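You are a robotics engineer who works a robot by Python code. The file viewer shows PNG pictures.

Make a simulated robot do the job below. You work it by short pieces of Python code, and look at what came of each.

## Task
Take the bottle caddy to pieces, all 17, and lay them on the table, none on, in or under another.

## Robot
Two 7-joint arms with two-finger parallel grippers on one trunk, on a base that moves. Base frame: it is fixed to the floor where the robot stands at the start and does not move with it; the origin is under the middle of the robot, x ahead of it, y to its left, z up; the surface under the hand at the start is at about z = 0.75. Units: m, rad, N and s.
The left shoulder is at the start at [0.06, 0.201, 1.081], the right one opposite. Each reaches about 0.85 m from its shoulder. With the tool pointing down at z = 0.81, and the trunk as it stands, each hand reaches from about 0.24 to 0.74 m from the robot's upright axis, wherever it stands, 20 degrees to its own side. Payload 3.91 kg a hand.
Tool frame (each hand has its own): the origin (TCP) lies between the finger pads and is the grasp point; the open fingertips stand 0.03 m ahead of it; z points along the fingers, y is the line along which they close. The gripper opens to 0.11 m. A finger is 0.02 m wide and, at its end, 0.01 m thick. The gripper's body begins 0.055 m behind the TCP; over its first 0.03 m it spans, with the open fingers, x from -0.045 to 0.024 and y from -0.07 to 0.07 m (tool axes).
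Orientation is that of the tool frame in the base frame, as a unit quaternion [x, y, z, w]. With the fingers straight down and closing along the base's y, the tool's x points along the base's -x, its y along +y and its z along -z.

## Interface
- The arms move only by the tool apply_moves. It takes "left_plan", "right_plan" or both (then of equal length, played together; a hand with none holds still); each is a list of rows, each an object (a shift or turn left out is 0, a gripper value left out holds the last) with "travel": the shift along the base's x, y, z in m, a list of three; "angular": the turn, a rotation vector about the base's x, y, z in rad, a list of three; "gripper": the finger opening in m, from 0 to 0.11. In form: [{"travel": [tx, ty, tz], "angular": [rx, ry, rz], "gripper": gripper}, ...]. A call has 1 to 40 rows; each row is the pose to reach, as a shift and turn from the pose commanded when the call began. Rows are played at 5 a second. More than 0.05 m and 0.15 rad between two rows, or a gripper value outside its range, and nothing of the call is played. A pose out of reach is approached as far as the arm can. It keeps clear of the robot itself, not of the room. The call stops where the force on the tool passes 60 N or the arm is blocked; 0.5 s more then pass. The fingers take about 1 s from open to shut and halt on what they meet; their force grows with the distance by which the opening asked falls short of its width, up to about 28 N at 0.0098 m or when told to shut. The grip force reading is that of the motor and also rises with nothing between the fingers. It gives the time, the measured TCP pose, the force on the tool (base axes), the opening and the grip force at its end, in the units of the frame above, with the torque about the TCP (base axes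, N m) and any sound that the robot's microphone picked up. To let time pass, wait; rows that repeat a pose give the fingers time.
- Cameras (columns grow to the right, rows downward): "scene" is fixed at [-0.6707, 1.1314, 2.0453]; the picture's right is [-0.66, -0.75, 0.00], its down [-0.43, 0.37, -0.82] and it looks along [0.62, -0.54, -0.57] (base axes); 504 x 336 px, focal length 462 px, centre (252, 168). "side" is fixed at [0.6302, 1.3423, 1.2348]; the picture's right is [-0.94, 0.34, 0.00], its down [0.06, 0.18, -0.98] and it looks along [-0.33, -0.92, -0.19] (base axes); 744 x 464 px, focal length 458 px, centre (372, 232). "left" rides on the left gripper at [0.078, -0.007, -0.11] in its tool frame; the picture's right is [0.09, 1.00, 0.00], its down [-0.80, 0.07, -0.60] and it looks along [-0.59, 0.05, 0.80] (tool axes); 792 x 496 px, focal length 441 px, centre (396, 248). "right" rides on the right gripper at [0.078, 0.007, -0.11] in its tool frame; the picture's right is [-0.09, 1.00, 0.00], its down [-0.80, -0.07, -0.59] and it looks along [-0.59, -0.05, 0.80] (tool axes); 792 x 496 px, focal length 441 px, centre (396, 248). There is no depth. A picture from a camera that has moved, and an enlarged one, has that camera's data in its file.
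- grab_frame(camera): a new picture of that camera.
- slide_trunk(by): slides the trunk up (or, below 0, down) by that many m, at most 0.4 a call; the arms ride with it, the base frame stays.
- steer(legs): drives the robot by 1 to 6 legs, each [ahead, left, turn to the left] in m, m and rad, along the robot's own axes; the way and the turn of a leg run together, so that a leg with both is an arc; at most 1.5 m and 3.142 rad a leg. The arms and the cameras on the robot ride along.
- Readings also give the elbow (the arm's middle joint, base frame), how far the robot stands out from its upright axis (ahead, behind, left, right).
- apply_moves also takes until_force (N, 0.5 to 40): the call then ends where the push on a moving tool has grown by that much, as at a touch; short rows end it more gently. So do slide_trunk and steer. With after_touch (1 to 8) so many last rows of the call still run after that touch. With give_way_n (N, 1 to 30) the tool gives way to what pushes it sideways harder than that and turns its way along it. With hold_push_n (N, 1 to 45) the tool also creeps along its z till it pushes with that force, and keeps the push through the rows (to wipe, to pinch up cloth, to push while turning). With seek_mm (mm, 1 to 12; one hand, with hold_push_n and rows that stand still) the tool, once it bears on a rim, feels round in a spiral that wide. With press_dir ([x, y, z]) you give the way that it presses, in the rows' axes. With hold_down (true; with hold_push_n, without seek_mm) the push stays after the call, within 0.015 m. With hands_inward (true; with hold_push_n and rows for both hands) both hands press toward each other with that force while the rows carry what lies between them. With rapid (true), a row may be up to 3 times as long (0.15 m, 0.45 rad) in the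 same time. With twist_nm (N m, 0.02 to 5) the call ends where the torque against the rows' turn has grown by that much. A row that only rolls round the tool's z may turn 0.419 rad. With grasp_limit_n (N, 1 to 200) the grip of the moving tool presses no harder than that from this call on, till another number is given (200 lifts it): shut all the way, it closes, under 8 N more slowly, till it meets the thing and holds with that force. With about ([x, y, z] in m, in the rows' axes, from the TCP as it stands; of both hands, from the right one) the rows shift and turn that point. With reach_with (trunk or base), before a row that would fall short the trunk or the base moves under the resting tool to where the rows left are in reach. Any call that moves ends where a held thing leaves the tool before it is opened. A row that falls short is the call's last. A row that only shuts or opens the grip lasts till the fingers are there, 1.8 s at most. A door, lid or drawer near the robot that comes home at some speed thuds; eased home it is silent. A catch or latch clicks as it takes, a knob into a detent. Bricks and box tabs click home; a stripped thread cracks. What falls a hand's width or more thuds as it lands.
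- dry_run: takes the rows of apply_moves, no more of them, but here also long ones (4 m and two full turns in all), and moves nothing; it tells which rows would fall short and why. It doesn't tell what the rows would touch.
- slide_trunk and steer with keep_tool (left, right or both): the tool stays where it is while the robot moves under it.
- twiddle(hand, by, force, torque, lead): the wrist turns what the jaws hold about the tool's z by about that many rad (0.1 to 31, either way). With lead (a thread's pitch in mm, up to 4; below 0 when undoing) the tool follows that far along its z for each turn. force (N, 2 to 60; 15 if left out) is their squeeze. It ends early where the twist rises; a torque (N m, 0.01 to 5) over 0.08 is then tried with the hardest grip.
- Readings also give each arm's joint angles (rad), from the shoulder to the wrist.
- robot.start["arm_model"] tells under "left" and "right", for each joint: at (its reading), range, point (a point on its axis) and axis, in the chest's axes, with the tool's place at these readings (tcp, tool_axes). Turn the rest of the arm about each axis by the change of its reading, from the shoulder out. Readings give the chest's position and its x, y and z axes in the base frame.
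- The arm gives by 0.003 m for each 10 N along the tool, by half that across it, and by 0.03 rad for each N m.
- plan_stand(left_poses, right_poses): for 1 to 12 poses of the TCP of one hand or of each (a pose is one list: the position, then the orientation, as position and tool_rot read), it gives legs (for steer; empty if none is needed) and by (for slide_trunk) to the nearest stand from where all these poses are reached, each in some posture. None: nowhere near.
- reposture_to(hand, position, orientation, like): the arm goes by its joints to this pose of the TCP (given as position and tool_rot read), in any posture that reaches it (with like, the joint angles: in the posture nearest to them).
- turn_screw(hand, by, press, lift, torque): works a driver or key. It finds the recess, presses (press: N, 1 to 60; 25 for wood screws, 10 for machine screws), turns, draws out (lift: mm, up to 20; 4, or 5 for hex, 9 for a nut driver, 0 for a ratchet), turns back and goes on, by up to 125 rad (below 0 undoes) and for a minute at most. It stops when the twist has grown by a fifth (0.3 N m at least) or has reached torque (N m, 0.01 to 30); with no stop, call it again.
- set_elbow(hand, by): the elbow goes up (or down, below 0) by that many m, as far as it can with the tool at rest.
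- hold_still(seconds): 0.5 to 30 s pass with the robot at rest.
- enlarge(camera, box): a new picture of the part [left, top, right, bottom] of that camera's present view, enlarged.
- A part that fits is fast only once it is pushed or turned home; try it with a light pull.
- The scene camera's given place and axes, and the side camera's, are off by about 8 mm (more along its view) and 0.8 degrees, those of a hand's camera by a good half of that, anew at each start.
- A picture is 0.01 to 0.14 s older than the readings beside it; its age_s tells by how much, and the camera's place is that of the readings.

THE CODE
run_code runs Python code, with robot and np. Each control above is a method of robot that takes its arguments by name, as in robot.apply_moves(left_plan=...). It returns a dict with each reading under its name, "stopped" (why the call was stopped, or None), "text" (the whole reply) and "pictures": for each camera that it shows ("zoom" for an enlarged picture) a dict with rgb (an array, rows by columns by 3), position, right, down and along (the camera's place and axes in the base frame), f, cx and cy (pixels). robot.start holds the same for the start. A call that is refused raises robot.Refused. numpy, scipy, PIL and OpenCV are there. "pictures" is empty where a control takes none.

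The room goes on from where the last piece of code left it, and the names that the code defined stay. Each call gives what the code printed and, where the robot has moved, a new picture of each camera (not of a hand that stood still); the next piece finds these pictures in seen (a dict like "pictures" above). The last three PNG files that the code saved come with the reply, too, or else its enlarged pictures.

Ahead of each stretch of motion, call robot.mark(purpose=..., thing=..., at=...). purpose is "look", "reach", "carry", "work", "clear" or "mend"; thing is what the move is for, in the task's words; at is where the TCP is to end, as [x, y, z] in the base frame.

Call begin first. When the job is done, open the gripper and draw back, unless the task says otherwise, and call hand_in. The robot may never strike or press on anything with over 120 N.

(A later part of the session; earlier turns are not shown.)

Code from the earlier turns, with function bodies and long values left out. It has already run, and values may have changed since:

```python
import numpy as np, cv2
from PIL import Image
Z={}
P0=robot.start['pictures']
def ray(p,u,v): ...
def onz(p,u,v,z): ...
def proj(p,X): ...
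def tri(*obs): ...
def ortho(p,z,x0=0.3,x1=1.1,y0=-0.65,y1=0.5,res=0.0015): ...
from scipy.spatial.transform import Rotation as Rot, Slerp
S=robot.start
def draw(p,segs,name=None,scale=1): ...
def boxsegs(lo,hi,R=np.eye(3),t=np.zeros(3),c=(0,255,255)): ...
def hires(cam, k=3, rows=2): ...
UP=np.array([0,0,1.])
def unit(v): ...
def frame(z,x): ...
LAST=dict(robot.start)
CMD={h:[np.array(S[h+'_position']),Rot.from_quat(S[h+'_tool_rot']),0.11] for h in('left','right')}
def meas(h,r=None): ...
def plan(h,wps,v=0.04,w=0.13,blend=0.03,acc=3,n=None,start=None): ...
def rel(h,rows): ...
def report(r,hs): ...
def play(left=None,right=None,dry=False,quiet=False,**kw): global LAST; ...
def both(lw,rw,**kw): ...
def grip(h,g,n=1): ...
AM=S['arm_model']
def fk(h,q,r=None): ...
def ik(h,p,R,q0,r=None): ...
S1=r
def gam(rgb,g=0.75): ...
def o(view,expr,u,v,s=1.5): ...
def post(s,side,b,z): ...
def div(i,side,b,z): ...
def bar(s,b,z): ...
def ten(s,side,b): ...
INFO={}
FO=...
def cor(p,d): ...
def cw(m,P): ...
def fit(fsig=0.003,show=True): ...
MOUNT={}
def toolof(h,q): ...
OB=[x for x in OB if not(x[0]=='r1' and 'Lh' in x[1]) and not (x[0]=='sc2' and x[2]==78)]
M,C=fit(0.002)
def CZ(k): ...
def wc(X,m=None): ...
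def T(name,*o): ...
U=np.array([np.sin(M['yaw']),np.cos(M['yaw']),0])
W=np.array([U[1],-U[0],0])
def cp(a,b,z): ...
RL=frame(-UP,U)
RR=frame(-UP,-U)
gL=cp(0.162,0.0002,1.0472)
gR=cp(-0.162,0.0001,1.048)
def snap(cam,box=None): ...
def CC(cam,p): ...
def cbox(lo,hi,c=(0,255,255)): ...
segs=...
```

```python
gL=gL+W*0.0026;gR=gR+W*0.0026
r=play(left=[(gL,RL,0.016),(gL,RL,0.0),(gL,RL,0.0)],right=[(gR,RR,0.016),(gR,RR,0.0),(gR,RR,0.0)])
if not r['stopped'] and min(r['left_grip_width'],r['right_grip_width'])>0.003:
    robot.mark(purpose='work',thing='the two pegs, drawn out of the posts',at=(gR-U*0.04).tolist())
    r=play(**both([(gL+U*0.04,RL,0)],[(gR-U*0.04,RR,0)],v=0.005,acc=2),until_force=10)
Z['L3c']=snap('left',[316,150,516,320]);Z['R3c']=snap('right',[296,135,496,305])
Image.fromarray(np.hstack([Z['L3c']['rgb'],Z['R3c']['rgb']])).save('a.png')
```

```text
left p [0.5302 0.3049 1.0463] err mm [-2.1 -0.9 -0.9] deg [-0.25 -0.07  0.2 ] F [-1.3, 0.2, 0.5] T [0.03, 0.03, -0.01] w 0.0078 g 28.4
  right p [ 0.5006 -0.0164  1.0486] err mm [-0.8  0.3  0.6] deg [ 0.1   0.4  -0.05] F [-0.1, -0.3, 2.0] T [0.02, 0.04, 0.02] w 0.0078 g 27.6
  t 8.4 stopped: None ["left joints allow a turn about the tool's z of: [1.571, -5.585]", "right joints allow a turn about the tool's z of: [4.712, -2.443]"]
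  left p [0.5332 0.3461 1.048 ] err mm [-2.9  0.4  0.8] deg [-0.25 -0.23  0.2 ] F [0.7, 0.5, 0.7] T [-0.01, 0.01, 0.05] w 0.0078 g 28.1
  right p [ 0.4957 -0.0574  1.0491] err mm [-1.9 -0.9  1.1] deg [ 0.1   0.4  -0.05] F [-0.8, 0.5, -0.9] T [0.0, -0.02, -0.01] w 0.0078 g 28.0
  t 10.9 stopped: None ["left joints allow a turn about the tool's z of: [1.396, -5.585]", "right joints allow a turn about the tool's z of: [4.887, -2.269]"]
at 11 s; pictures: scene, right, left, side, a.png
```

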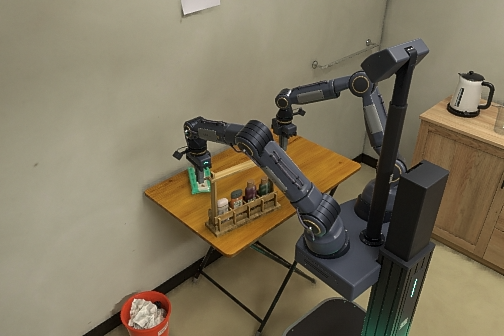

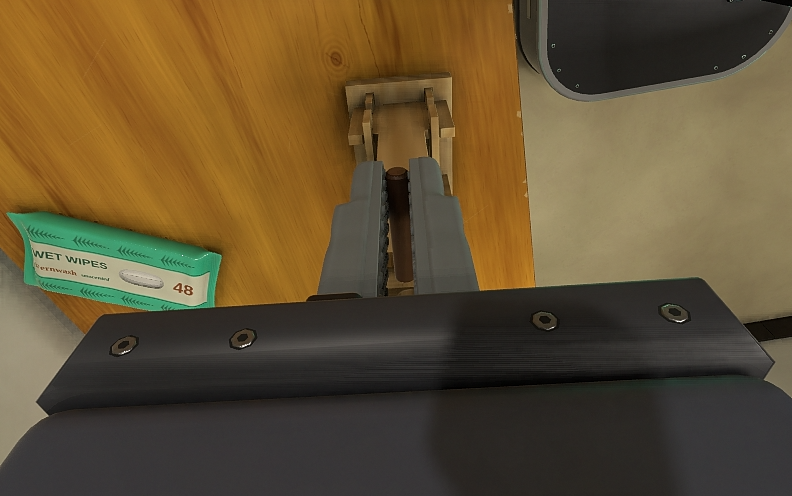

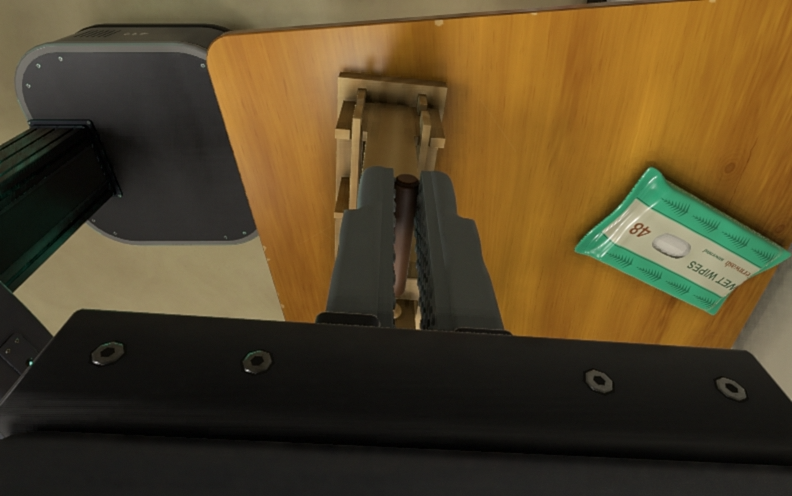

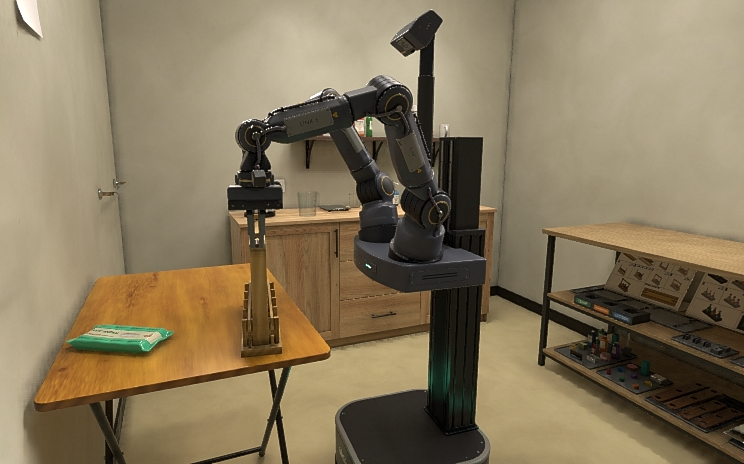

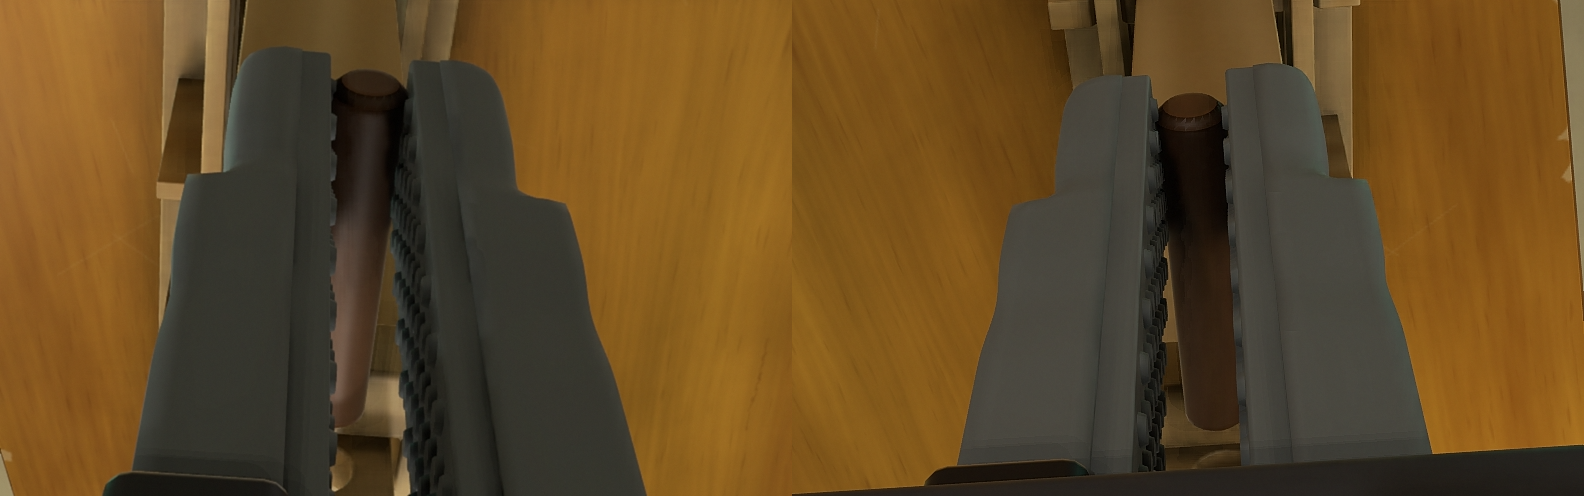

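```python
ZT=0.7505
for k,cam,pts in(('left','left',[(215,75),(285,315),(330,24),(600,6)]),('right','right',[(514,20),(534,280)])):
    print(cam,[onz(CC(cam,seen[k]),u,v,ZT)[:2] for u,v in pts])
print('wipes',[onz(CC('left',seen['left']),u,v,ZT+.015)[:2] for u,v in[(655,167),(576,252),(715,314),(792,250)]])
print('right edge',[onz(CC('right',P0['right']),u,v,ZT)[:2] for u,v in[(22,65),(138,250),(40,38),(280,2)]])
import itertools
def boxpts(lo,hi,st=0.012):
    ax=[np.linspace(a,b,max(2,int(np.ceil((b-a)/st))+1)) for a,b in zip(lo,hi)]
    G=np.array(list(itertools.product(*ax)));k=np.zeros(len(G),bool)
    for i in range(3): k|=np.isclose(G[:,i],lo[i])|np.isclose(G[:,i],hi[i])
    return G[k]
def ring(r,z): return np.array([[r*np.cos(t),r*np.sin(t),z] for t in np.linspace(0,6.283,16,endpoint=False)])
BODY=np.vstack([boxpts([-.024,-.06,-.10],[.024,.06,-.055]),boxpts([-.045,-.03,-.09],[-.024,.03,-.055]),boxpts([.068,-.027,-.135],[.102,.027,-.102])]+[ring(.037,z) for z in(-.11,-.125,-.14,-.16)]+[ring(.05,z) for z in(-.18,-.205,-.23)]+[ring(.03,-.25)])
def fingers(g):
    a=np.vstack([boxpts([-.01,g/2,0.005],[.01,g/2+.01,.03],.007),boxpts([-.011,g/2,-.055],[.011,g/2+.016,0.005])]);return np.vstack([a,a*[1,-1,1]])
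WORLD={}
def addbox(n,lo,hi,R=None,t=None):
    WORLD[n]=(np.array(lo,float),np.array(hi,float),np.stack([U,W,UP],1) if R is None else R,np.array([M['cx'],M['cy'],0]) if t is None else np.array(t,float))
addbox('base',[-M['Lb'],-M['Wb'],ZT],[M['Lb'],M['Wb'],M['zb']]);addbox('bar',[-M['Lh'],-M['Wh'],M['zhb']],[M['Lh'],M['Wh'],M['zh']])
for s,n in((1,'L'),(-1,'R')):
    addbox('foot'+n,[s*M['Ap']-.004,-M['Wc'],M['zb']],[s*M['Ap']+.004,M['Wc'],M['zc']]);addbox('post'+n,[s*M['Ap']-.004,-M['Ws'],M['zb']],[s*M['Ap']+.004,M['Ws'],M['zhb']]);addbox('ten'+n,[s*M['Ap']-.004,-.011,M['zb']],[s*M['Ap']+.004,.011,M['zt']])
for s,n in((1,'F'),(-1,'N')):
    addbox('us'+n,[-M['Ls'],s*M['bs']-.003,M['zub']],[M['Ls'],s*M['bs']+.003,M['zu']]);addbox('ls'+n,[-M['Ls'],s*M['bs']-.003,M['zb']],[M['Ls'],s*M['bs']+.003,M['zl']])
for i in(-1,0,1): addbox('div%d'%i,[i*M['Ad']-.003,-M['Wc'],M['zb']],[i*M['Ad']+.003,M['Wc'],M['zc']])
for n,a,zt,zs in(('HAND',-.108,.911,.886),('NIGHT',-.036,.925,.90),('ALOE',.036,.90,.90),('TALC',.108,.885,.885)):
    addbox(n,[a-.03,-.02,M['zb']],[a+.03,.02,zs]);addbox(n+'cap',[a-.018,-.014,zs-.01],[a+.018,.014,zt])
addbox('table',[0.38,-0.56,ZT-.03],[1.0,0.38,ZT],np.eye(3),[0,0,0])
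addbox('wipes',[-.105,-.052,ZT],[.105,.052,ZT+.035],Rot.from_euler('z',-0.5).as_matrix(),[0.835,0.135,0])
def sdist(P,b):
    lo,hi,R,t=b;Q=(P-t)@R;d=np.maximum(lo-Q,Q-hi);return np.linalg.norm(np.maximum(d,0),axis=1)+np.minimum(d.max(1),0)
def check(h,rows,held=None,skip=(),g=None,lim=0.02):
    q=np.array(LAST[h+'_joint angles']);best={};worst=0;lo,hi=np.array(AM[h]['range']).T;marg=9
    prev=CMD[h];dense=[]
    for i,(p,R,gg) in enumerate(rows):
        if i: dense.append((i-.5,(p+prev[0])/2,Rot.from_rotvec((R*prev[1].inv()).as_rotvec()/2)*prev[1],gg))
        dense.append((i,p,R,gg));prev=(p,R,gg)
    for i,p,R,gg in dense:
        q,e,pts=ik(h,p,R,q);worst=max(worst,e);marg=min(marg,(q-lo).min(),(hi-q).min())
        parts={'body':(R.apply(BODY)+p,0),'fing':(R.apply(fingers(max(gg,g or 0)))+p,0),'arm':(np.linspace(pts[3],pts[5],12),0.055)}
        if held is not None: parts['held']=(R.apply(held)+p,0)
        for pn,(P,rad) in parts.items():
            for n,b in WORLD.items():
                if n in skip: continue
                d=sdist(P,b).min()-rad
                if d<best.get((pn,n),(9,))[0]: best[(pn,n)]=(d,i)
    print(h,len(rows),'rows; ik err %.4f margin %.2f'%(worst,marg),'q',np.round(q,2),[(k,round(v[0]*1000),v[1]) for k,v in sorted(best.items(),key=lambda x:x[1][0]) if v[0]<lim])
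EX=np.array([1.,0,0]);EY=np.array([0,1.,0])
R0=frame(-UP,-EX)
pegpts=boxpts([-.042,-.004,.022],[.008,.004,.03])
dL=np.array([0.418,0.23,0.7845]);dR=np.array([0.452,-0.11,0.7845])
pl=both([([0.43,0.335,1.05],frame(-UP,[-0.6,0.8,0]),0,0.05),([0.412,0.24,0.90],R0,0,0.05),(dL,R0,0)],[([0.47,-0.11,1.04],frame(-UP,[-0.5,-0.85,0]),0,0.05),([0.452,-0.115,0.90],R0,0,0.05),(dR,R0,0)])
check('left',pl['left'],pegpts,g=.008,lim=0.03);check('right',pl['right'],pegpts,g=.008,lim=0.03)
play(dry=True,**pl)
```

```text
left [array([0.375 , 0.3144]), array([0.3917, 0.0187]), array([0.4795, 0.3546]), array([0.6983, 0.3674])]
right [array([ 0.3935, -0.0501]), array([0.3742, 0.2484])]
wipes [array([0.7828, 0.2323]), array([0.7316, 0.1299]), array([0.9262, 0.0335]), array([0.9685, 0.1319])]
right edge [array([ 0.4514, -0.5741]), array([ 0.7314, -0.5542]), array([ 0.4246, -0.536 ]), array([ 0.4108, -0.2501])]
left 18 rows; ik err 0.0002 margin 0.67 q [-0.06  0.89 -0.27  1.93 -0.45  0.33  0.31] [(('held', 'bar'), 1, 0), (('fing', 'table'), 4, 17), (('held', 'table'), 4, 17), (('held', 'tenL'), 7, 1.5), (('held', 'postL'), 14, 1.5), (('held', 'base'), 15, 17), (('body', 'div1'), 18, 17), (('held', 'div1'), 20, 16.5), (('fing', 'bar'), 26, 1.5), (('body', 'usN'), 27, 17)]
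right 18 rows; ik err 0.0002 margin 0.81 q [-0.45  1.08 -0.41  1.77  0.04  0.42  0.19] [(('held', 'bar'), 3, 0), (('fing', 'table'), 4, 17), (('held', 'table'), 4, 17), (('held', 'tenR'), 16, 0), (('held', 'postR'), 20, 0)]
18 rows; every row is in reach
at 11 s; pictures: scene, side
```

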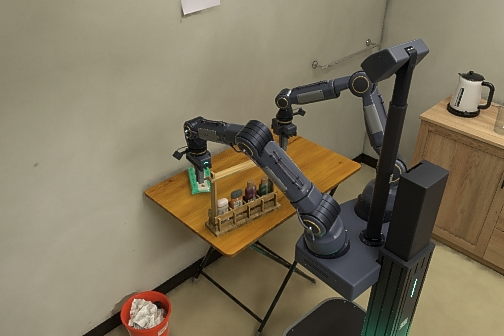

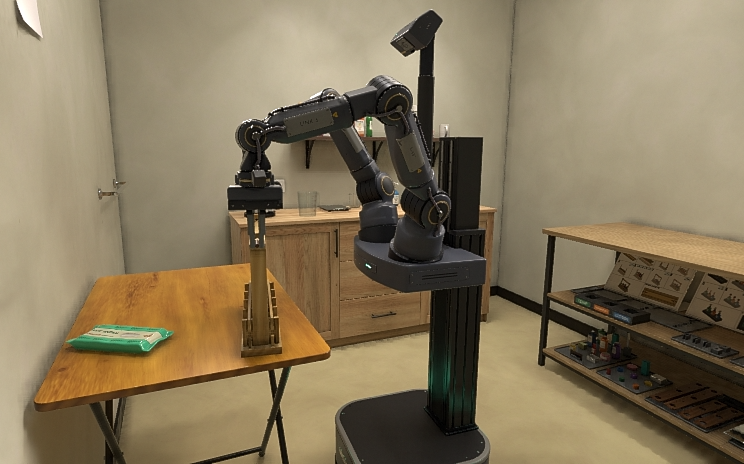

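```python
dL=np.array([0.413,0.23,0.7855]);dR=np.array([0.45,-0.11,0.7855])
pl=both([([0.43,0.365,1.06],frame(-UP,[-0.45,0.9,0]),0,0.05),([0.408,0.24,0.90],R0,0,0.05),(dL,R0,0)],[([0.47,-0.115,1.055],frame(-UP,[-0.5,-0.85,0]),0,0.05),([0.45,-0.115,0.90],R0,0,0.05),(dR,R0,0)])
check('left',pl['left'],pegpts,g=.008,lim=0.02);check('right',pl['right'],pegpts,g=.008,lim=0.02)
robot.mark(purpose='carry',thing='the two pegs, to the table',at=dR.tolist())
r=play(**pl)
if not r['stopped']:
    r=play(**both([(dL-UP*0.007,R0,0)],[(dR-UP*0.007,R0,0)],v=0.002,acc=1),until_force=2.5)
Z['L4c']=snap('left',[316,150,516,320]);Z['R4c']=snap('right',[296,135,496,305])
Image.fromarray(np.hstack([gam(Z['L4c']['rgb']),gam(Z['R4c']['rgb'])])).save('a.png')
for h,k in(('left','L4c'),('right','R4c')): print(toolof(h,Z[k])[0])
```

```text
left 18 rows; ik err 0.0002 margin 0.65 q [-0.06  0.88 -0.27  1.95 -0.46  0.32  0.32] [(('held', 'bar'), 2, 0), (('fing', 'table'), 5, 17), (('held', 'table'), 5, 17), (('held', 'tenL'), 12, 0), (('held', 'postL'), 17, 0), (('held', 'base'), 20, 17)]
right 18 rows; ik err 0.0002 margin 0.81 q [-0.45  1.07 -0.4   1.78  0.03  0.41  0.2 ] [(('held', 'bar'), 4, 0), (('fing', 'table'), 5, 17), (('held', 'table'), 5, 17), (('held', 'tenR'), 16, 0)]
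  left p [0.4122 0.2298 0.7865] err mm [-0.8 -0.2  1. ] deg [0.23 0.   0.11] F [0.0, 0.3, 0.5] T [0.01, 0.01, -0.01] w 0.0078 g 28.1
  right p [ 0.4492 -0.1117  0.7871] err mm [-0.8 -1.7  1.6] deg [0.11 0.11 0.23] F [0.5, 0.0, -0.1] T [-0.03, 0.01, 0.01] w 0.0078 g 28.1
  t 15.5 stopped: None ["left joints allow a turn about the tool's z of: [4.014, -4.014]", "right joints allow a turn about the tool's z of: [3.665, -4.189]"]
  left p [0.4121 0.23   0.7793] err mm [0. 0. 0.] deg [0. 0. 0.] F [-1.4, 0.9, 0.9] T [0.0, 0.04, -0.02] w 0.0078 g 27.7
  right p [ 0.45   -0.1116  0.7812] err mm [0. 0. 0.] deg [0. 0. 0.] F [0.2, 0.8, 0.1] T [-0.01, 0.01, 0.02] w 0.0078 g 27.9
  t 17.1 stopped: stopped in row 4 (right hand): the force on the tool changed by as much as was asked; the commanded pose now lies on the row's line, as far along as the tool got ["left joints allow a turn about the tool's z of: [4.014, -4.014]", "right joints allow a turn about the tool's z of: [3.665, -4.189]", "stopped in row 4 (right hand): the force on the tool changed by as much as was asked; the commanded pose now lies on the row's line, as far along as the tool got"]
[0.4127 0.2294 0.7803]
[ 0.4492 -0.111   0.7813]
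at 17 s; pictures: scene, right, left, side, a.png
```

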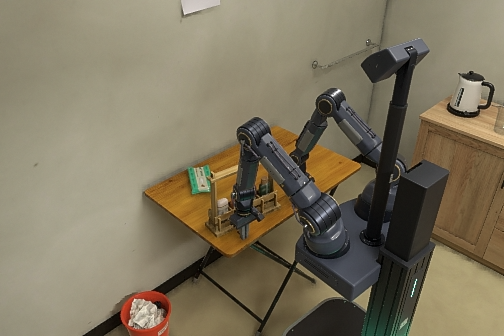

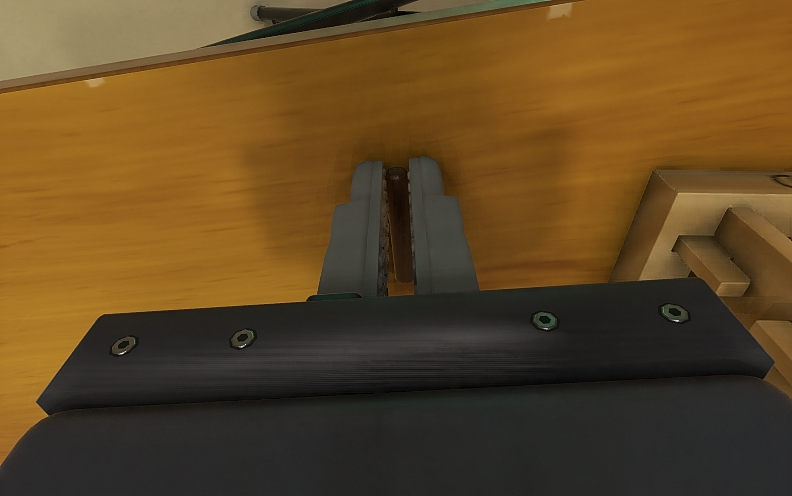

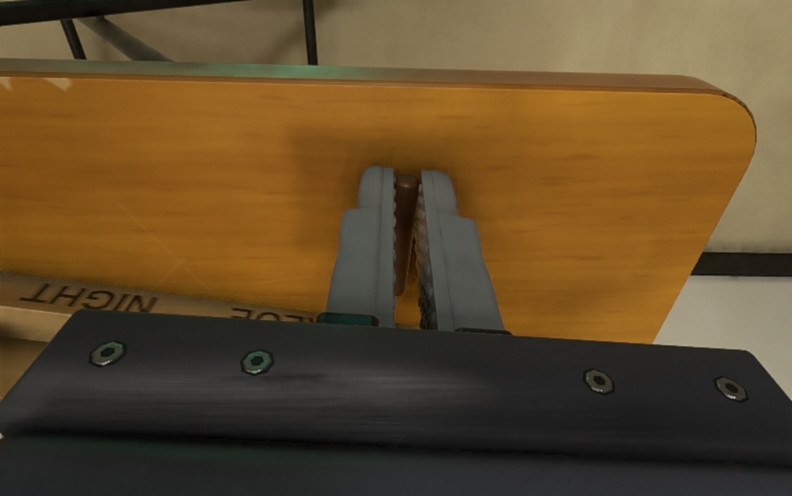

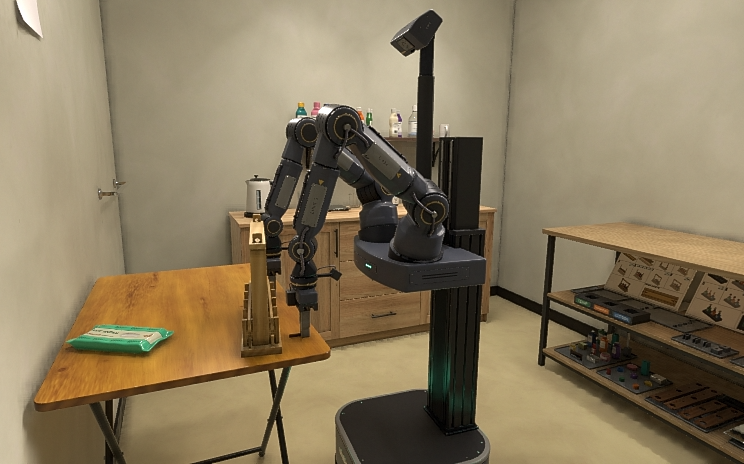

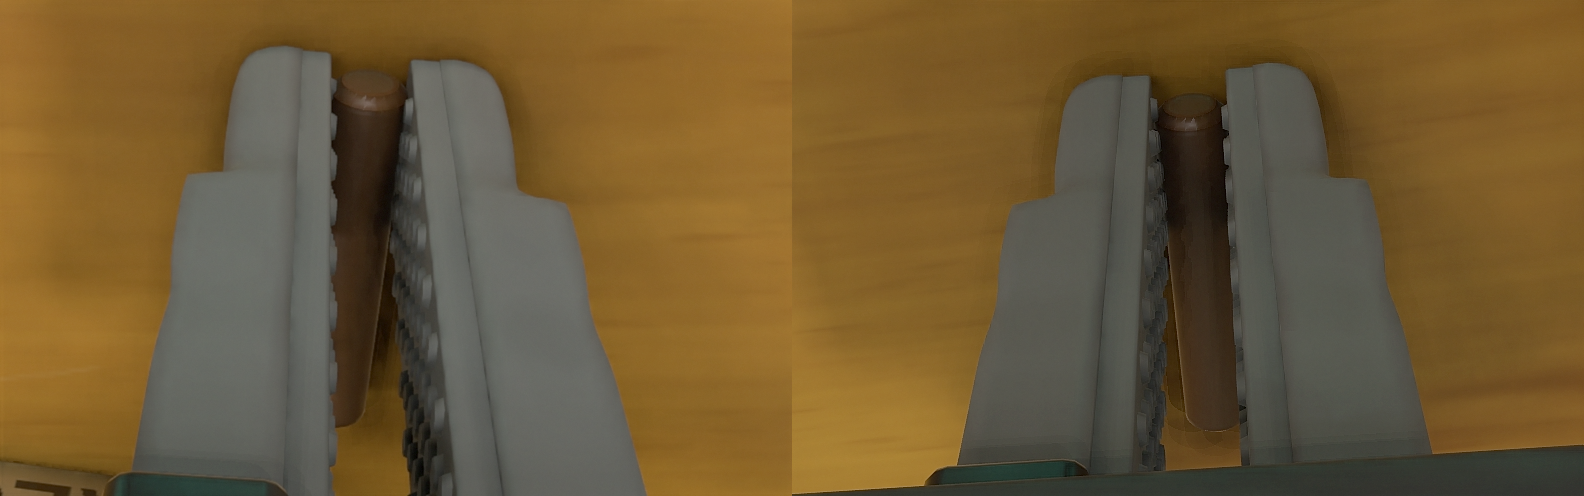

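```python
ZT=0.7502
CMD['left']=[np.array([0.413,0.23,0.7797]),R0,0];CMD['right']=[np.array([0.45,-0.11,0.7797]),R0,0]
import re
def play(left=None,right=None,dry=False,quiet=False,**kw):
    global LAST
    P={h:list(x) for h,x in(('left',left),('right',right)) if x}
    n=max(len(x) for x in P.values())
    for h in P: P[h]+=[P[h][-1]]*(n-len(P[h]))
    if dry:
        k=int(np.ceil(n/40));r=robot.dry_run(**{h+'_plan':rel(h,P[h][::-1][::k][::-1]) for h in P});print(n,'rows;',r['text']);return r
    parts=int(np.ceil(n/40));sz=int(np.ceil(n/parts))
    for i in range(0,n,sz):
        off={h:meas(h)[0]-CMD[h][0] for h in P}
        r=robot.apply_moves(**{h+'_plan':rel(h,P[h][i:i+sz]) for h in P},**kw);LAST=r
        for h in P:
            rows=[tuple(CMD[h])]+P[h][i:i+sz];e=rows[-1]
            if r['stopped']:
                p,R=meas(h,r);best=None
                for a,b in zip(rows,rows[1:]):
                    for f in np.linspace(0,1,21):
                        pp=a[0]+(b[0]-a[0])*f;RRr=Rot.from_rotvec((b[1]*a[1].inv()).as_rotvec()*f)*a[1]
                        d=np.linalg.norm(pp+0.5*off[h]-p)+0.1*(RRr*R.inv()).magnitude()
                        if best is None or d<best[0]: best=(d,pp,RRr,b[2])
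                CMD[h]=[best[1],best[2],best[3]] if best[0]<0.006 else [p,R,best[3]]
            else: CMD[h]=[e[0].copy(),e[1],e[2]]
        if r['stopped']: break
    if not quiet or r['stopped']: report(r,P)
    return r
def report(r,hs):
    for h in hs:
        p,R=meas(h,r)
        print(' ',h,'p',p,'err mm',np.round((p-CMD[h][0])*1000,1),'deg',np.round(np.degrees((R*CMD[h][1].inv()).as_rotvec()),1),'F',r[h+'_wrist_force'],'T',r[h+'_torque'],'w',r[h+'_grip_width'],'g',r[h+'_grasp_force'])
    extra=[l for l in r['text'].split('\n') if not l.startswith(('left_','right_','time','trunk travel','robot x','stands out','chest','left joints','right joints'))]
    print('  t',r['time'],extra if extra else '', 'STOP' if r['stopped'] else '')
robot.mark(purpose='clear',thing='the two pegs',at=[0.45,-0.11,0.83])
r=play(left=grip('left',0.022),right=grip('right',0.022),quiet=True)
gB=cp(0,0.001,1.0362)
lw=[([0.411,0.23,0.83],R0,0.022,0.03),([0.39,0.33,0.93],R0,0.05)]
rw=[([0.45,-0.11,0.86],R0,0.022,0.04),([0.44,-0.10,1.06],frame(-UP,[-0.75,-0.65,0]),0.04,0.06),(gB+[-0.01,-0.02,0.075],RR,0.065,0.04),(gB+[0,0,0.04],RR,0.065),(gB,RR,0.06)]
a=plan('left',lw);b=plan('right',rw)
check('left',a);check('right',b,lim=0.03)
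robot.mark(purpose='reach',thing='the top bar of the caddy',at=gB.tolist())
r=play(left=a,right=b)
Z['R5']=snap('right',[276,120,516,270])
segs=cbox([-M['Lh'],-M['Wh'],M['zhb']],[M['Lh'],M['Wh'],M['zh']])
draw(CC('right',Z['R5']),segs,'a.png');print(wc(toolof('right',Z['R5'])[0]))
```

```text
left 7 rows; ik err 0.0001 margin 0.64 q [ 0.14  0.38 -0.2   1.98 -0.4   0.72 -0.03] [(('fing', 'table'), 12, 0)]
right 18 rows; ik err 0.0002 margin 0.46 q [-0.73  1.12 -0.08  0.84 -0.2   1.42 -0.74] [(('fing', 'bar'), 11, 16.5), (('fing', 'table'), 12, 0), (('fing', 'tenR'), 14, 10.5)]
  left p [0.3911 0.3301 0.9298] err mm [ 1.1  0.1 -0.2] deg [0.1 0.  0.1] F [0.3, 0.5, -0.7] T [0.04, -0.03, 0.02] w 0.0501 g 0.0
  right p [0.5133 0.1455 1.0361] err mm [-1.8  0.8 -0.1] deg [0.  0.5 0.2] F [0.2, -0.4, -0.3] T [0.0, -0.03, 0.01] w 0.0595 g 0.0
  t 21.9  
[-0.001  -0.0003  1.036 ]
at 22 s; pictures: scene, right, left, side, a.png
```

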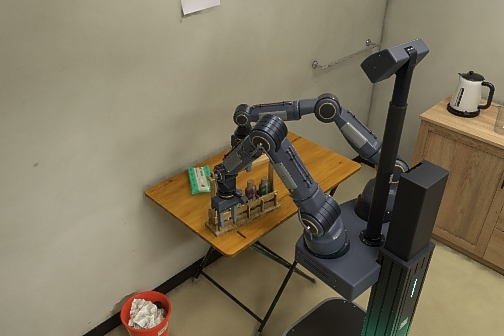

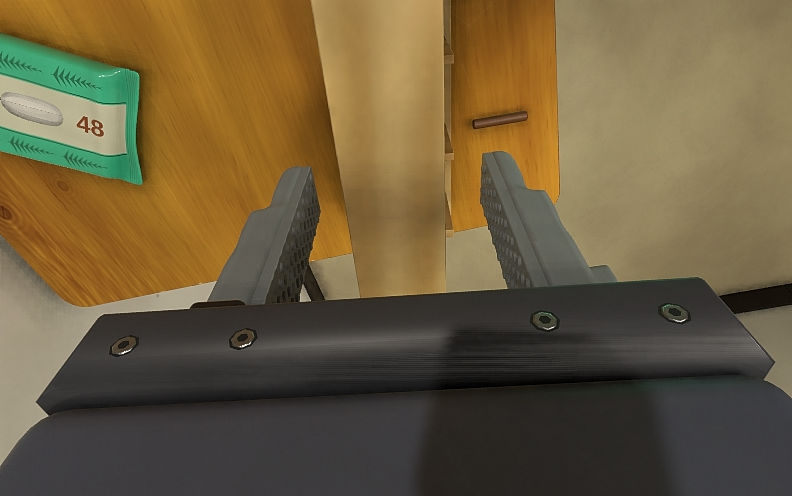

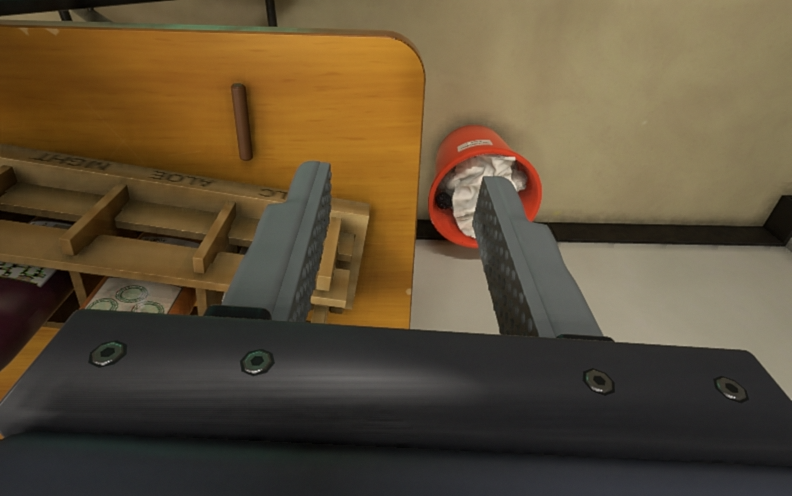

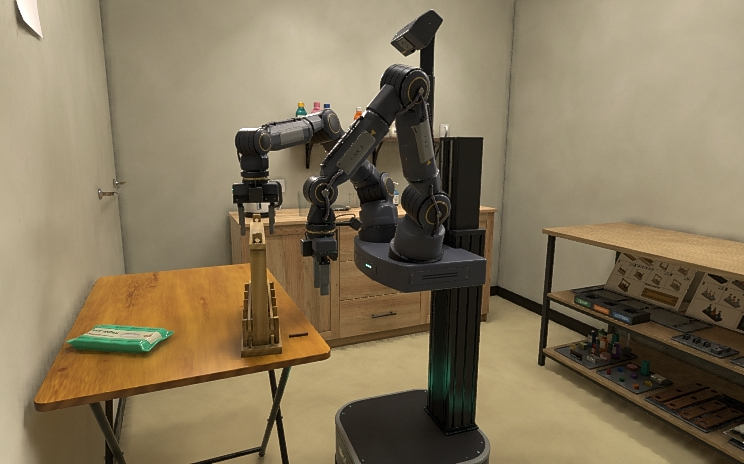

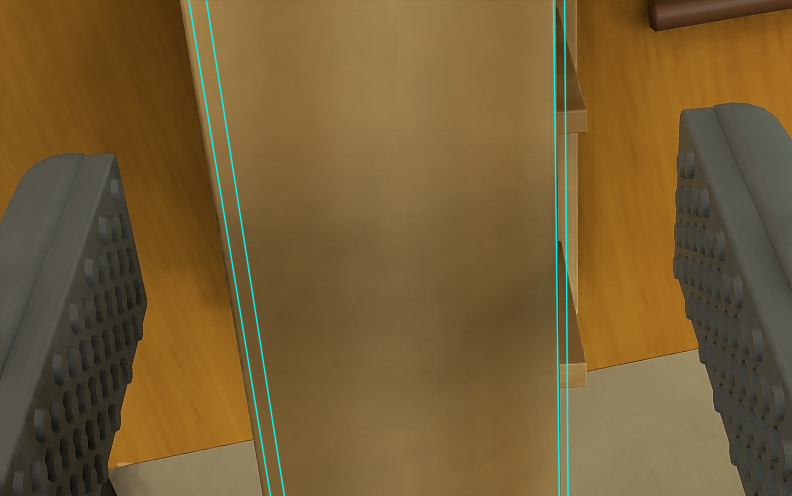

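```python
gB=gB+W*0.0012
r=play(right=[(gB,RR,0.045),(gB,RR,0.0)])
robot.mark(purpose='work',thing='the top bar, lifted off the posts',at=(gB+UP*0.045).tolist())
r=play(right=plan('right',[(gB+UP*0.045,RR,0)],v=0.005,acc=2),until_force=7)
Z['s6']=snap('scene',[190,120,310,250])
```

```text
right p [0.5148 0.1461 1.0375] err mm [-1.5  1.5  1.3] deg [0.3 0.2 0.2] F [-0.1, 0.6, 0.5] T [0.04, -0.05, 0.01] w 0.0352 g 28.0
  t 23.1  
  right p [0.5135 0.1447 1.0823] err mm [-2.8  0.1  1.1] deg [0.1 0.2 0.2] F [-0.1, -0.1, -1.6] T [0.0, 0.01, 0.0] w 0.0352 g 28.3
  t 25.5
at 26 s; pictures: scene, right, side, 075_zoom.png
```

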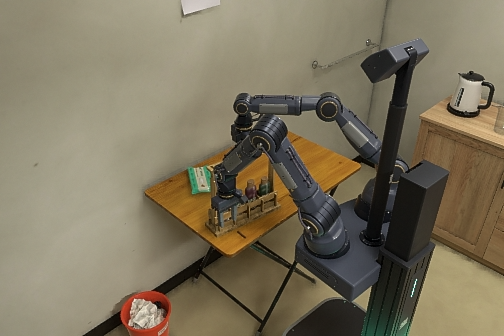

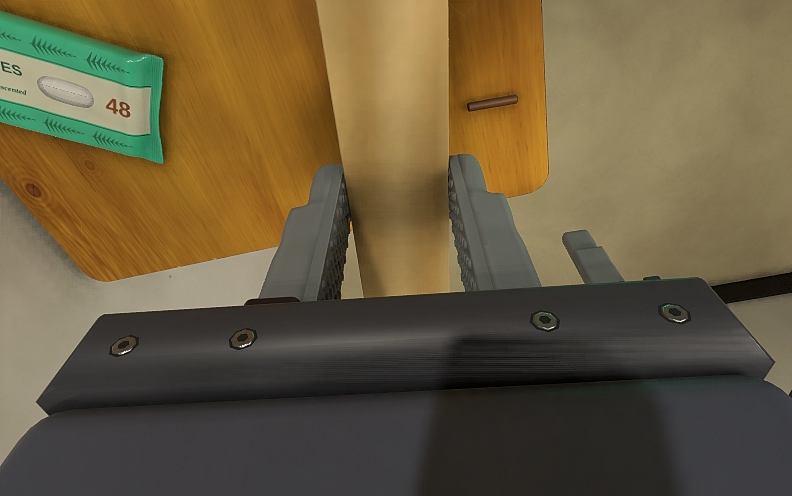

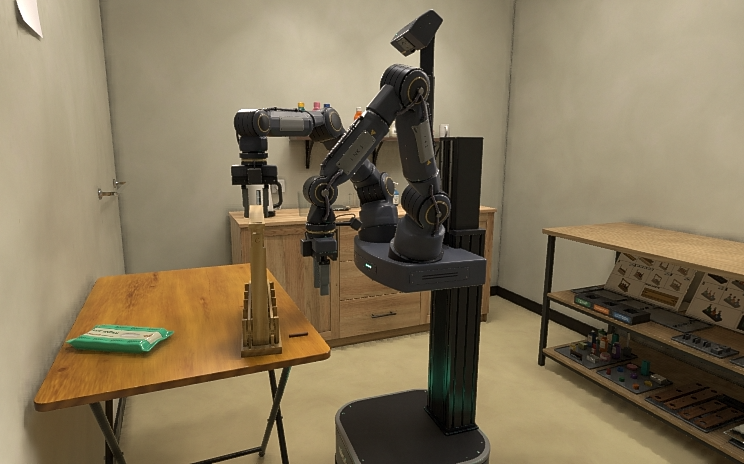

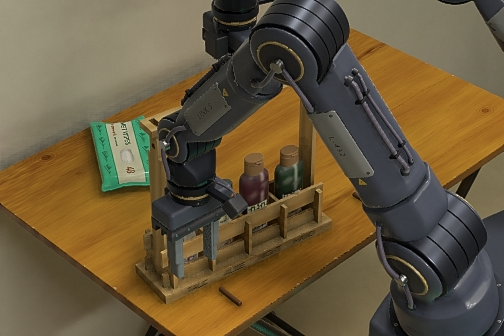

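```python
del WORLD['bar']
TE=unit([-0.064,0.998,0]);TS=np.array([TE[1],-TE[0],0])
RT=frame(-UP,-TE)
barpts=boxpts([-.162,-.018,.02],[.162,.018,.031])
dB=np.array([0.467,-0.365,ZT+0.031+0.005])
b=plan('right',[(gB+[0,0,0.06],RR,0,0.015),([0.475,-0.24,1.09],RT,0,0.07),(dB+[0,0,0.12],RT,0,0.06),(dB,RT,0)])
check('right',b,barpts,g=.035,lim=0.03)
robot.mark(purpose='carry',thing='the top bar, to the table',at=dB.tolist())
r=play(right=b)
if not r['stopped']: r=play(right=plan('right',[(dB-UP*0.009,RT,0)],v=0.002,acc=1),until_force=2.5)
print(CMD['right'][0])
```

```text
right 21 rows; ik err 0.0001 margin 0.43 q [ 0.27  0.88 -0.24  1.63 -0.28  0.53 -1.81] [(('held', 'table'), 5, 20), (('fing', 'table'), 6, 20), (('held', 'tenR'), 21, 8.5), (('held', 'tenL'), 24, 0), (('fing', 'tenR'), 26, 4.5)]
  right p [ 0.4662 -0.3684  0.7878] err mm [-0.8 -3.4  1.6] deg [ 0.2  0.4 -0.2] F [0.0, 0.1, -0.9] T [0.01, 0.0, 0.02] w 0.0352 g 27.5
  t 30.6  
  right p [ 0.4652 -0.3649  0.7813] err mm [-1.8  0.1  0.8] deg [ 0.2  0.4 -0.2] F [-0.5, 0.1, -0.6] T [0.0, 0.03, 0.01] w 0.0352 g 28.3
  t 32.2 ["stopped in row 5 (right hand): the force on the tool changed by as much as was asked; the commanded pose now lies on the row's line, as far along as the tool got"] STOP
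[ 0.467  -0.365   0.7805]
at 32 s; pictures: scene, right, side
```

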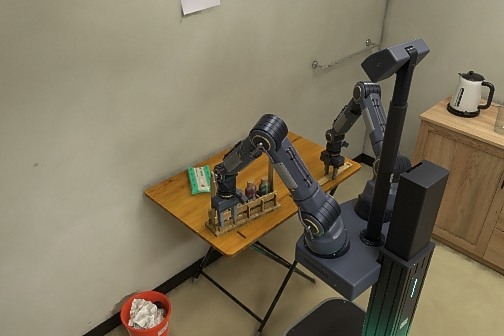

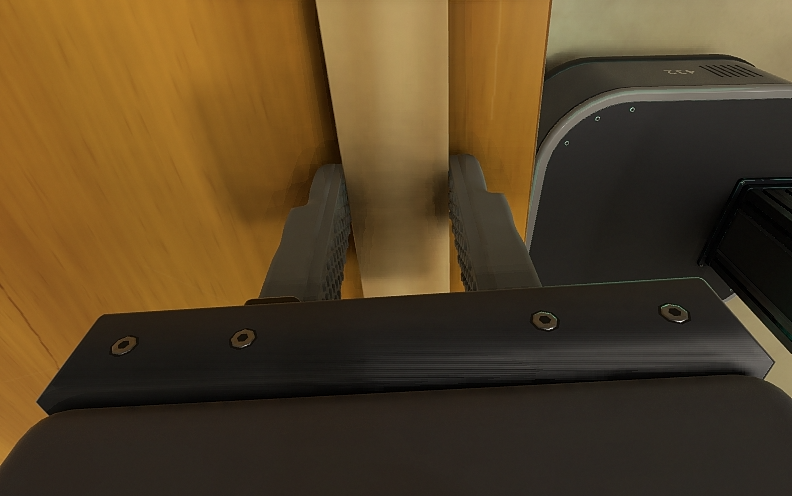

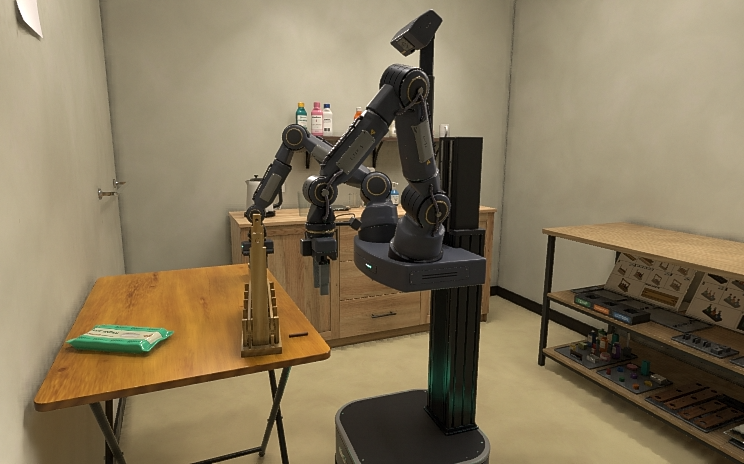

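```python
addbox('bar',[-.018,-.162,ZT],[.018,.162,ZT+.011],np.stack([TS,TE,UP],1),[0.466,-0.365,0])
addbox('pegR',[.44,-.115,ZT],[.493,-.106,ZT+.008],np.eye(3),[0,0,0]);addbox('pegL',[.40,.222,ZT],[.456,.238,ZT+.008],np.eye(3),[0,0,0])
T('TALC',('l6',530,295),('r2',762,240));T('TALC',('l6',530,295),('sc1',135,97))
def lean(d,phi,camup=False):
    d=unit(d);z=-UP*np.cos(np.radians(phi))+d*np.sin(np.radians(phi));return frame(z,d if camup else -d)
def tcp_for(G,R,back): return np.asarray(G)-R.apply([0,0,0.03-back])
Rn=lean(W,35);gN=tcp_for(cp(-0.0358,0.0,0.915),Rn,0.011)
ap=-Rn.apply([0,0,1])
p0=CMD['right'][0]
b=plan('right',[(p0+UP*0.06,RT,0.055,0.04),([0.41,-0.17,1.0],Rot.from_rotvec((Rn*RT.inv()).as_rotvec()*0.6)*RT,0.055,0.08),([0.41,0.05,1.03],Rn,0.056,0.06),(gN+ap*0.06,Rn,0.056,0.03),(gN,Rn,0.054)],start=(p0,RT,0.055))
check('right',b,lim=0.03)
```

```text
TALC [0.5245 0.2533 0.8729] caddy [0.1089 0.     0.8729] [1.2, 1.2]
TALC [0.5186 0.2536 0.889 ] caddy [ 0.1087 -0.0059  0.889 ] [0.0, 0.0]
right 21 rows; ik err 0.0002 margin 0.44 q [-1.3   1.25 -0.83  1.58  0.13  0.4   0.85] [(('fing', 'NIGHT'), 0, 20), (('fing', 'ALOE'), 5, 20), (('fing', 'NIGHTcap'), 9, 19.5), (('fing', 'bar'), 9, 0), (('fing', 'table'), 13, 0), (('fing', 'HANDcap'), 15, 20), (('fing', 'HAND'), 15, 20), (('fing', 'ALOEcap'), 17, 20)]
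at 32 s; pictures: none, as the robot has not moved
```

```python
robot.mark(purpose='clear',thing='the top bar',at=(p0+UP*0.06).tolist())
r=play(right=grip('right',0.055),quiet=True)
robot.mark(purpose='reach',thing='the NIGHT bottle',at=gN.tolist())
r=play(right=b)
def toolsegs(h,p,g):
    t,R=toolof(h,p);return boxsegs([-.01,g/2,-.05],[.01,g/2+.01,.03],R.as_matrix(),t,(255,0,0))+boxsegs([-.01,-g/2-.01,-.05],[.01,-g/2,.03],R.as_matrix(),t,(255,0,0))
def look(h,segs=(),box=None,name='a.png',g=0.8):
    p=snap(h,box or ([276,110,516,280] if h=='right' else [286,120,526,290]));q=CC(h,p);q['rgb']=gam(p['rgb'],g);draw(q,list(segs),name);print('tool in caddy',wc(toolof(h,p)[0]));return p
Z['R7']=look('right',cbox([-0.0358-.017,-.0135,.90],[-0.0358+.017,.0135,.9245]))
```

```text
right p [0.5001 0.1066 0.9315] err mm [ 0.2 -3.6  0.9] deg [-0.   0.1  0.2] F [1.0, -1.1, 0.5] T [0.01, 0.0, 0.03] w 0.0552 g 0.1
  t 38.4  
tool in caddy [-0.0374 -0.0099  0.932 ]
at 38 s; pictures: scene, right, side, a.png
```

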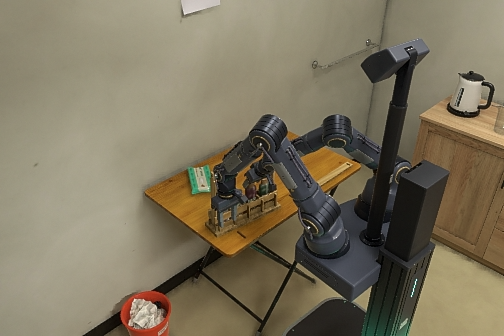

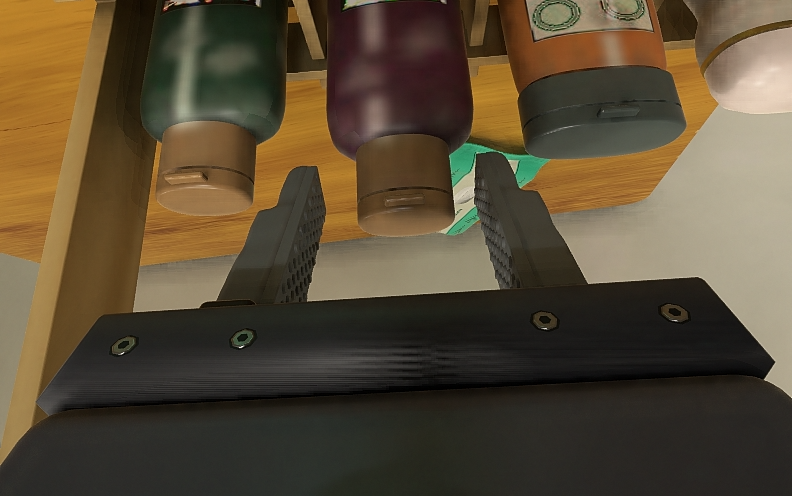

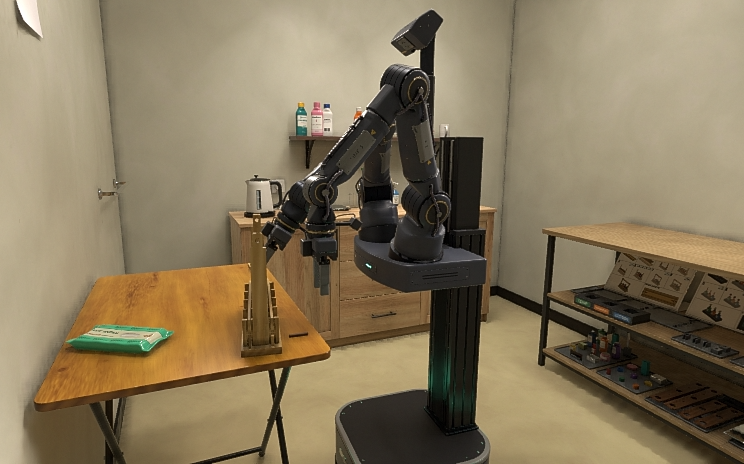

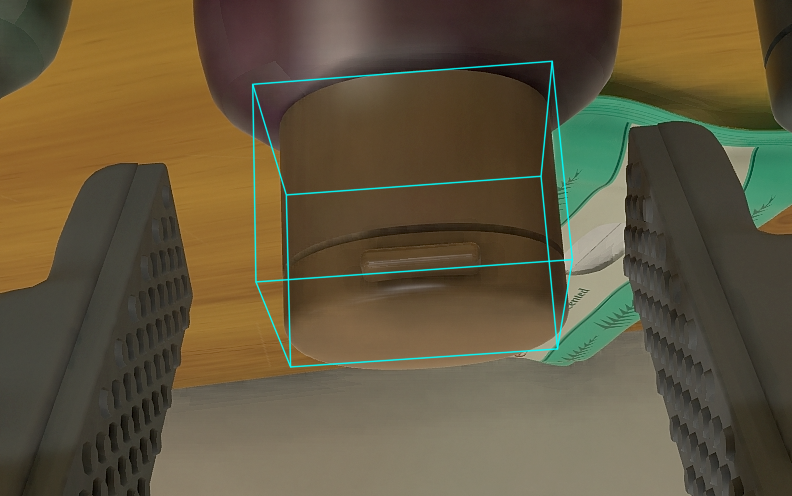

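```python
def heldpts(lo,hi,p,R):
    P=cw(M,boxpts(lo,hi));return R.inv().apply(P-p)
def yaw(deg): return Rot.from_euler('z',deg,degrees=True)
def dest(G,g,R,to,Y):
    # TCP pose when the caddy point G (held at pose g,R) is at 'to', turned by Y
    return np.asarray(to)+Y.apply(g-G),Y*R
gN=gN+U*0.0015
r=play(right=[(gN,Rn,0.04),(gN,Rn,0.0)])
hp=heldpts([-.0358-.028,-.019,M['zb']],[-.0358+.028,.019,.9],gN,Rn)
for k in('NIGHT','NIGHTcap'): del WORLD[k]
dN,RdN=dest(cp(-.0358,0,M['zb']),gN,Rn,[0.775,-0.455,ZT+0.008],yaw(-8))
b=plan('right',[(gN+UP*0.135,Rn,0,0.04),([0.62,0.03,1.07],Rn,0,0.06),(dN+[-0.01,0.02,0.08],RdN,0,0.06),(dN,RdN,0)],v=0.035)
check('right',b,hp,g=.033,lim=0.03)
play(right=b,dry=True)
```

```text
right p [0.4993 0.1107 0.9308] err mm [-0.7 -1.   0.2] deg [ 0.1 -0.1  0.2] F [0.2, -0.1, 1.3] T [0.05, -0.02, 0.02] w 0.0331 g 27.6
  t 39.4  
right 26 rows; ik err 0.0002 margin 0.45 q [ 0.24  1.22 -0.41  0.49  0.19  0.73 -0.21] [(('held', 'usF'), 4, 0), (('held', 'lsF'), 4, 0), (('held', 'usN'), 4, 0), (('held', 'lsN'), 4, 0), (('held', 'div0'), 5, 0), (('held', 'div-1'), 5, 0), (('held', 'table'), 8, 25), (('held', 'HANDcap'), 10, 4.5), (('held', 'HAND'), 10, 3.5), (('held', 'base'), 11, 0), (('held', 'ALOE'), 14, 0), (('fing', 'ALOE'), 18, 0), (('held', 'ALOEcap'), 26, 0), (('fing', 'ALOEcap'), 28, 0), (('fing', 'HANDcap'), 29, 0)]
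26 rows; every row is in reach
at 39 s; pictures: scene, right, side
```

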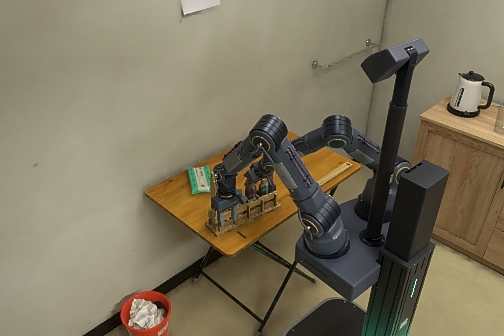

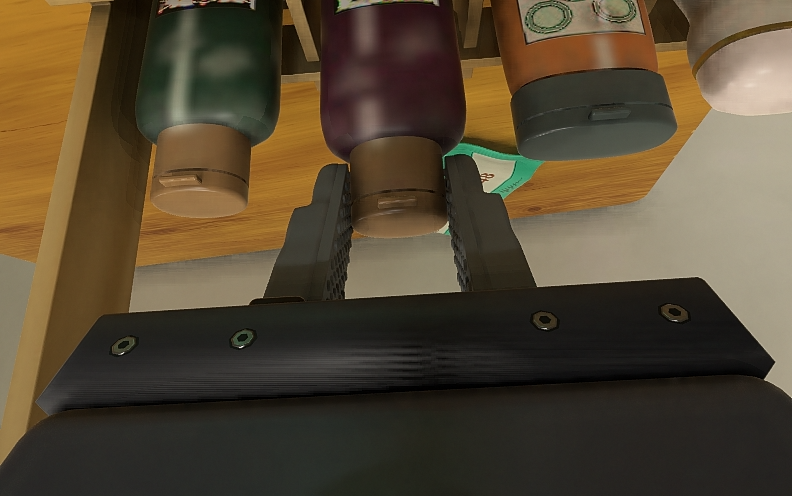

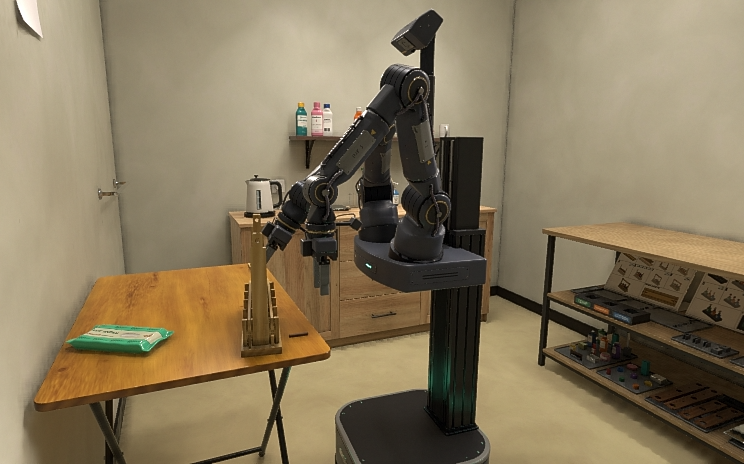

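```python
b=plan('right',[(gN+UP*0.14,Rn,0,0.04),([0.615,0.07,1.07],Rn,0,0.05),(dN+[-0.01,0.02,0.08],RdN,0,0.06),(dN,RdN,0)],v=0.035)
check('right',b,hp,g=.033,lim=0.03,skip=('usF','usN','lsF','lsN','base'))
robot.mark(purpose='carry',thing='the NIGHT bottle, to the table',at=dN.tolist())
r=play(right=b)
def touch(h,d=0.014,f=2.0):
    p,R,g=CMD[h];return play(**{h:plan(h,[(p-UP*d,R,g)],v=0.0025,acc=1)},until_force=f)
if not r['stopped']: r=touch('right',0.016)
print((CMD['right'][0]-dN)*1000)
Z['s8']=snap('side',[60,170,260,300])
```

```text
right 26 rows; ik err 0.0002 margin 0.45 q [ 0.24  1.22 -0.42  0.49  0.19  0.73 -0.21] [(('held', 'div0'), 5, 0), (('held', 'div-1'), 5, 0), (('held', 'table'), 8, 25), (('held', 'HAND'), 12, 3.5), (('held', 'ALOE'), 14, 0), (('held', 'HANDcap'), 18, 4.5), (('fing', 'ALOE'), 18, 0), (('held', 'ALOEcap'), 26, 0), (('fing', 'ALOEcap'), 28, 0), (('fing', 'HANDcap'), 29, 0)]
  right p [ 0.7629 -0.4514  0.9218] err mm [-1.9 -0.4  1.1] deg [ 0.1 -0.2  0.4] F [0.6, 0.6, -1.8] T [-0.03, 0.03, -0.03] w 0.0331 g 27.9
  t 45.7  
  right p [ 0.7638 -0.4521  0.9137] err mm [-1.  -1.1  0.6] deg [ 0.2 -0.3  0.3] F [-0.2, 0.3, 1.2] T [0.05, -0.02, 0.0] w 0.0331 g 28.3
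  t 47.4 ["stopped in row 6 (right hand): the force on the tool changed by as much as was asked; the commanded pose now lies on the row's line, as far along as the tool got"] STOP
[ 0.      0.     -7.5429]
at 47 s; pictures: scene, right, side, 089_zoom.png
```

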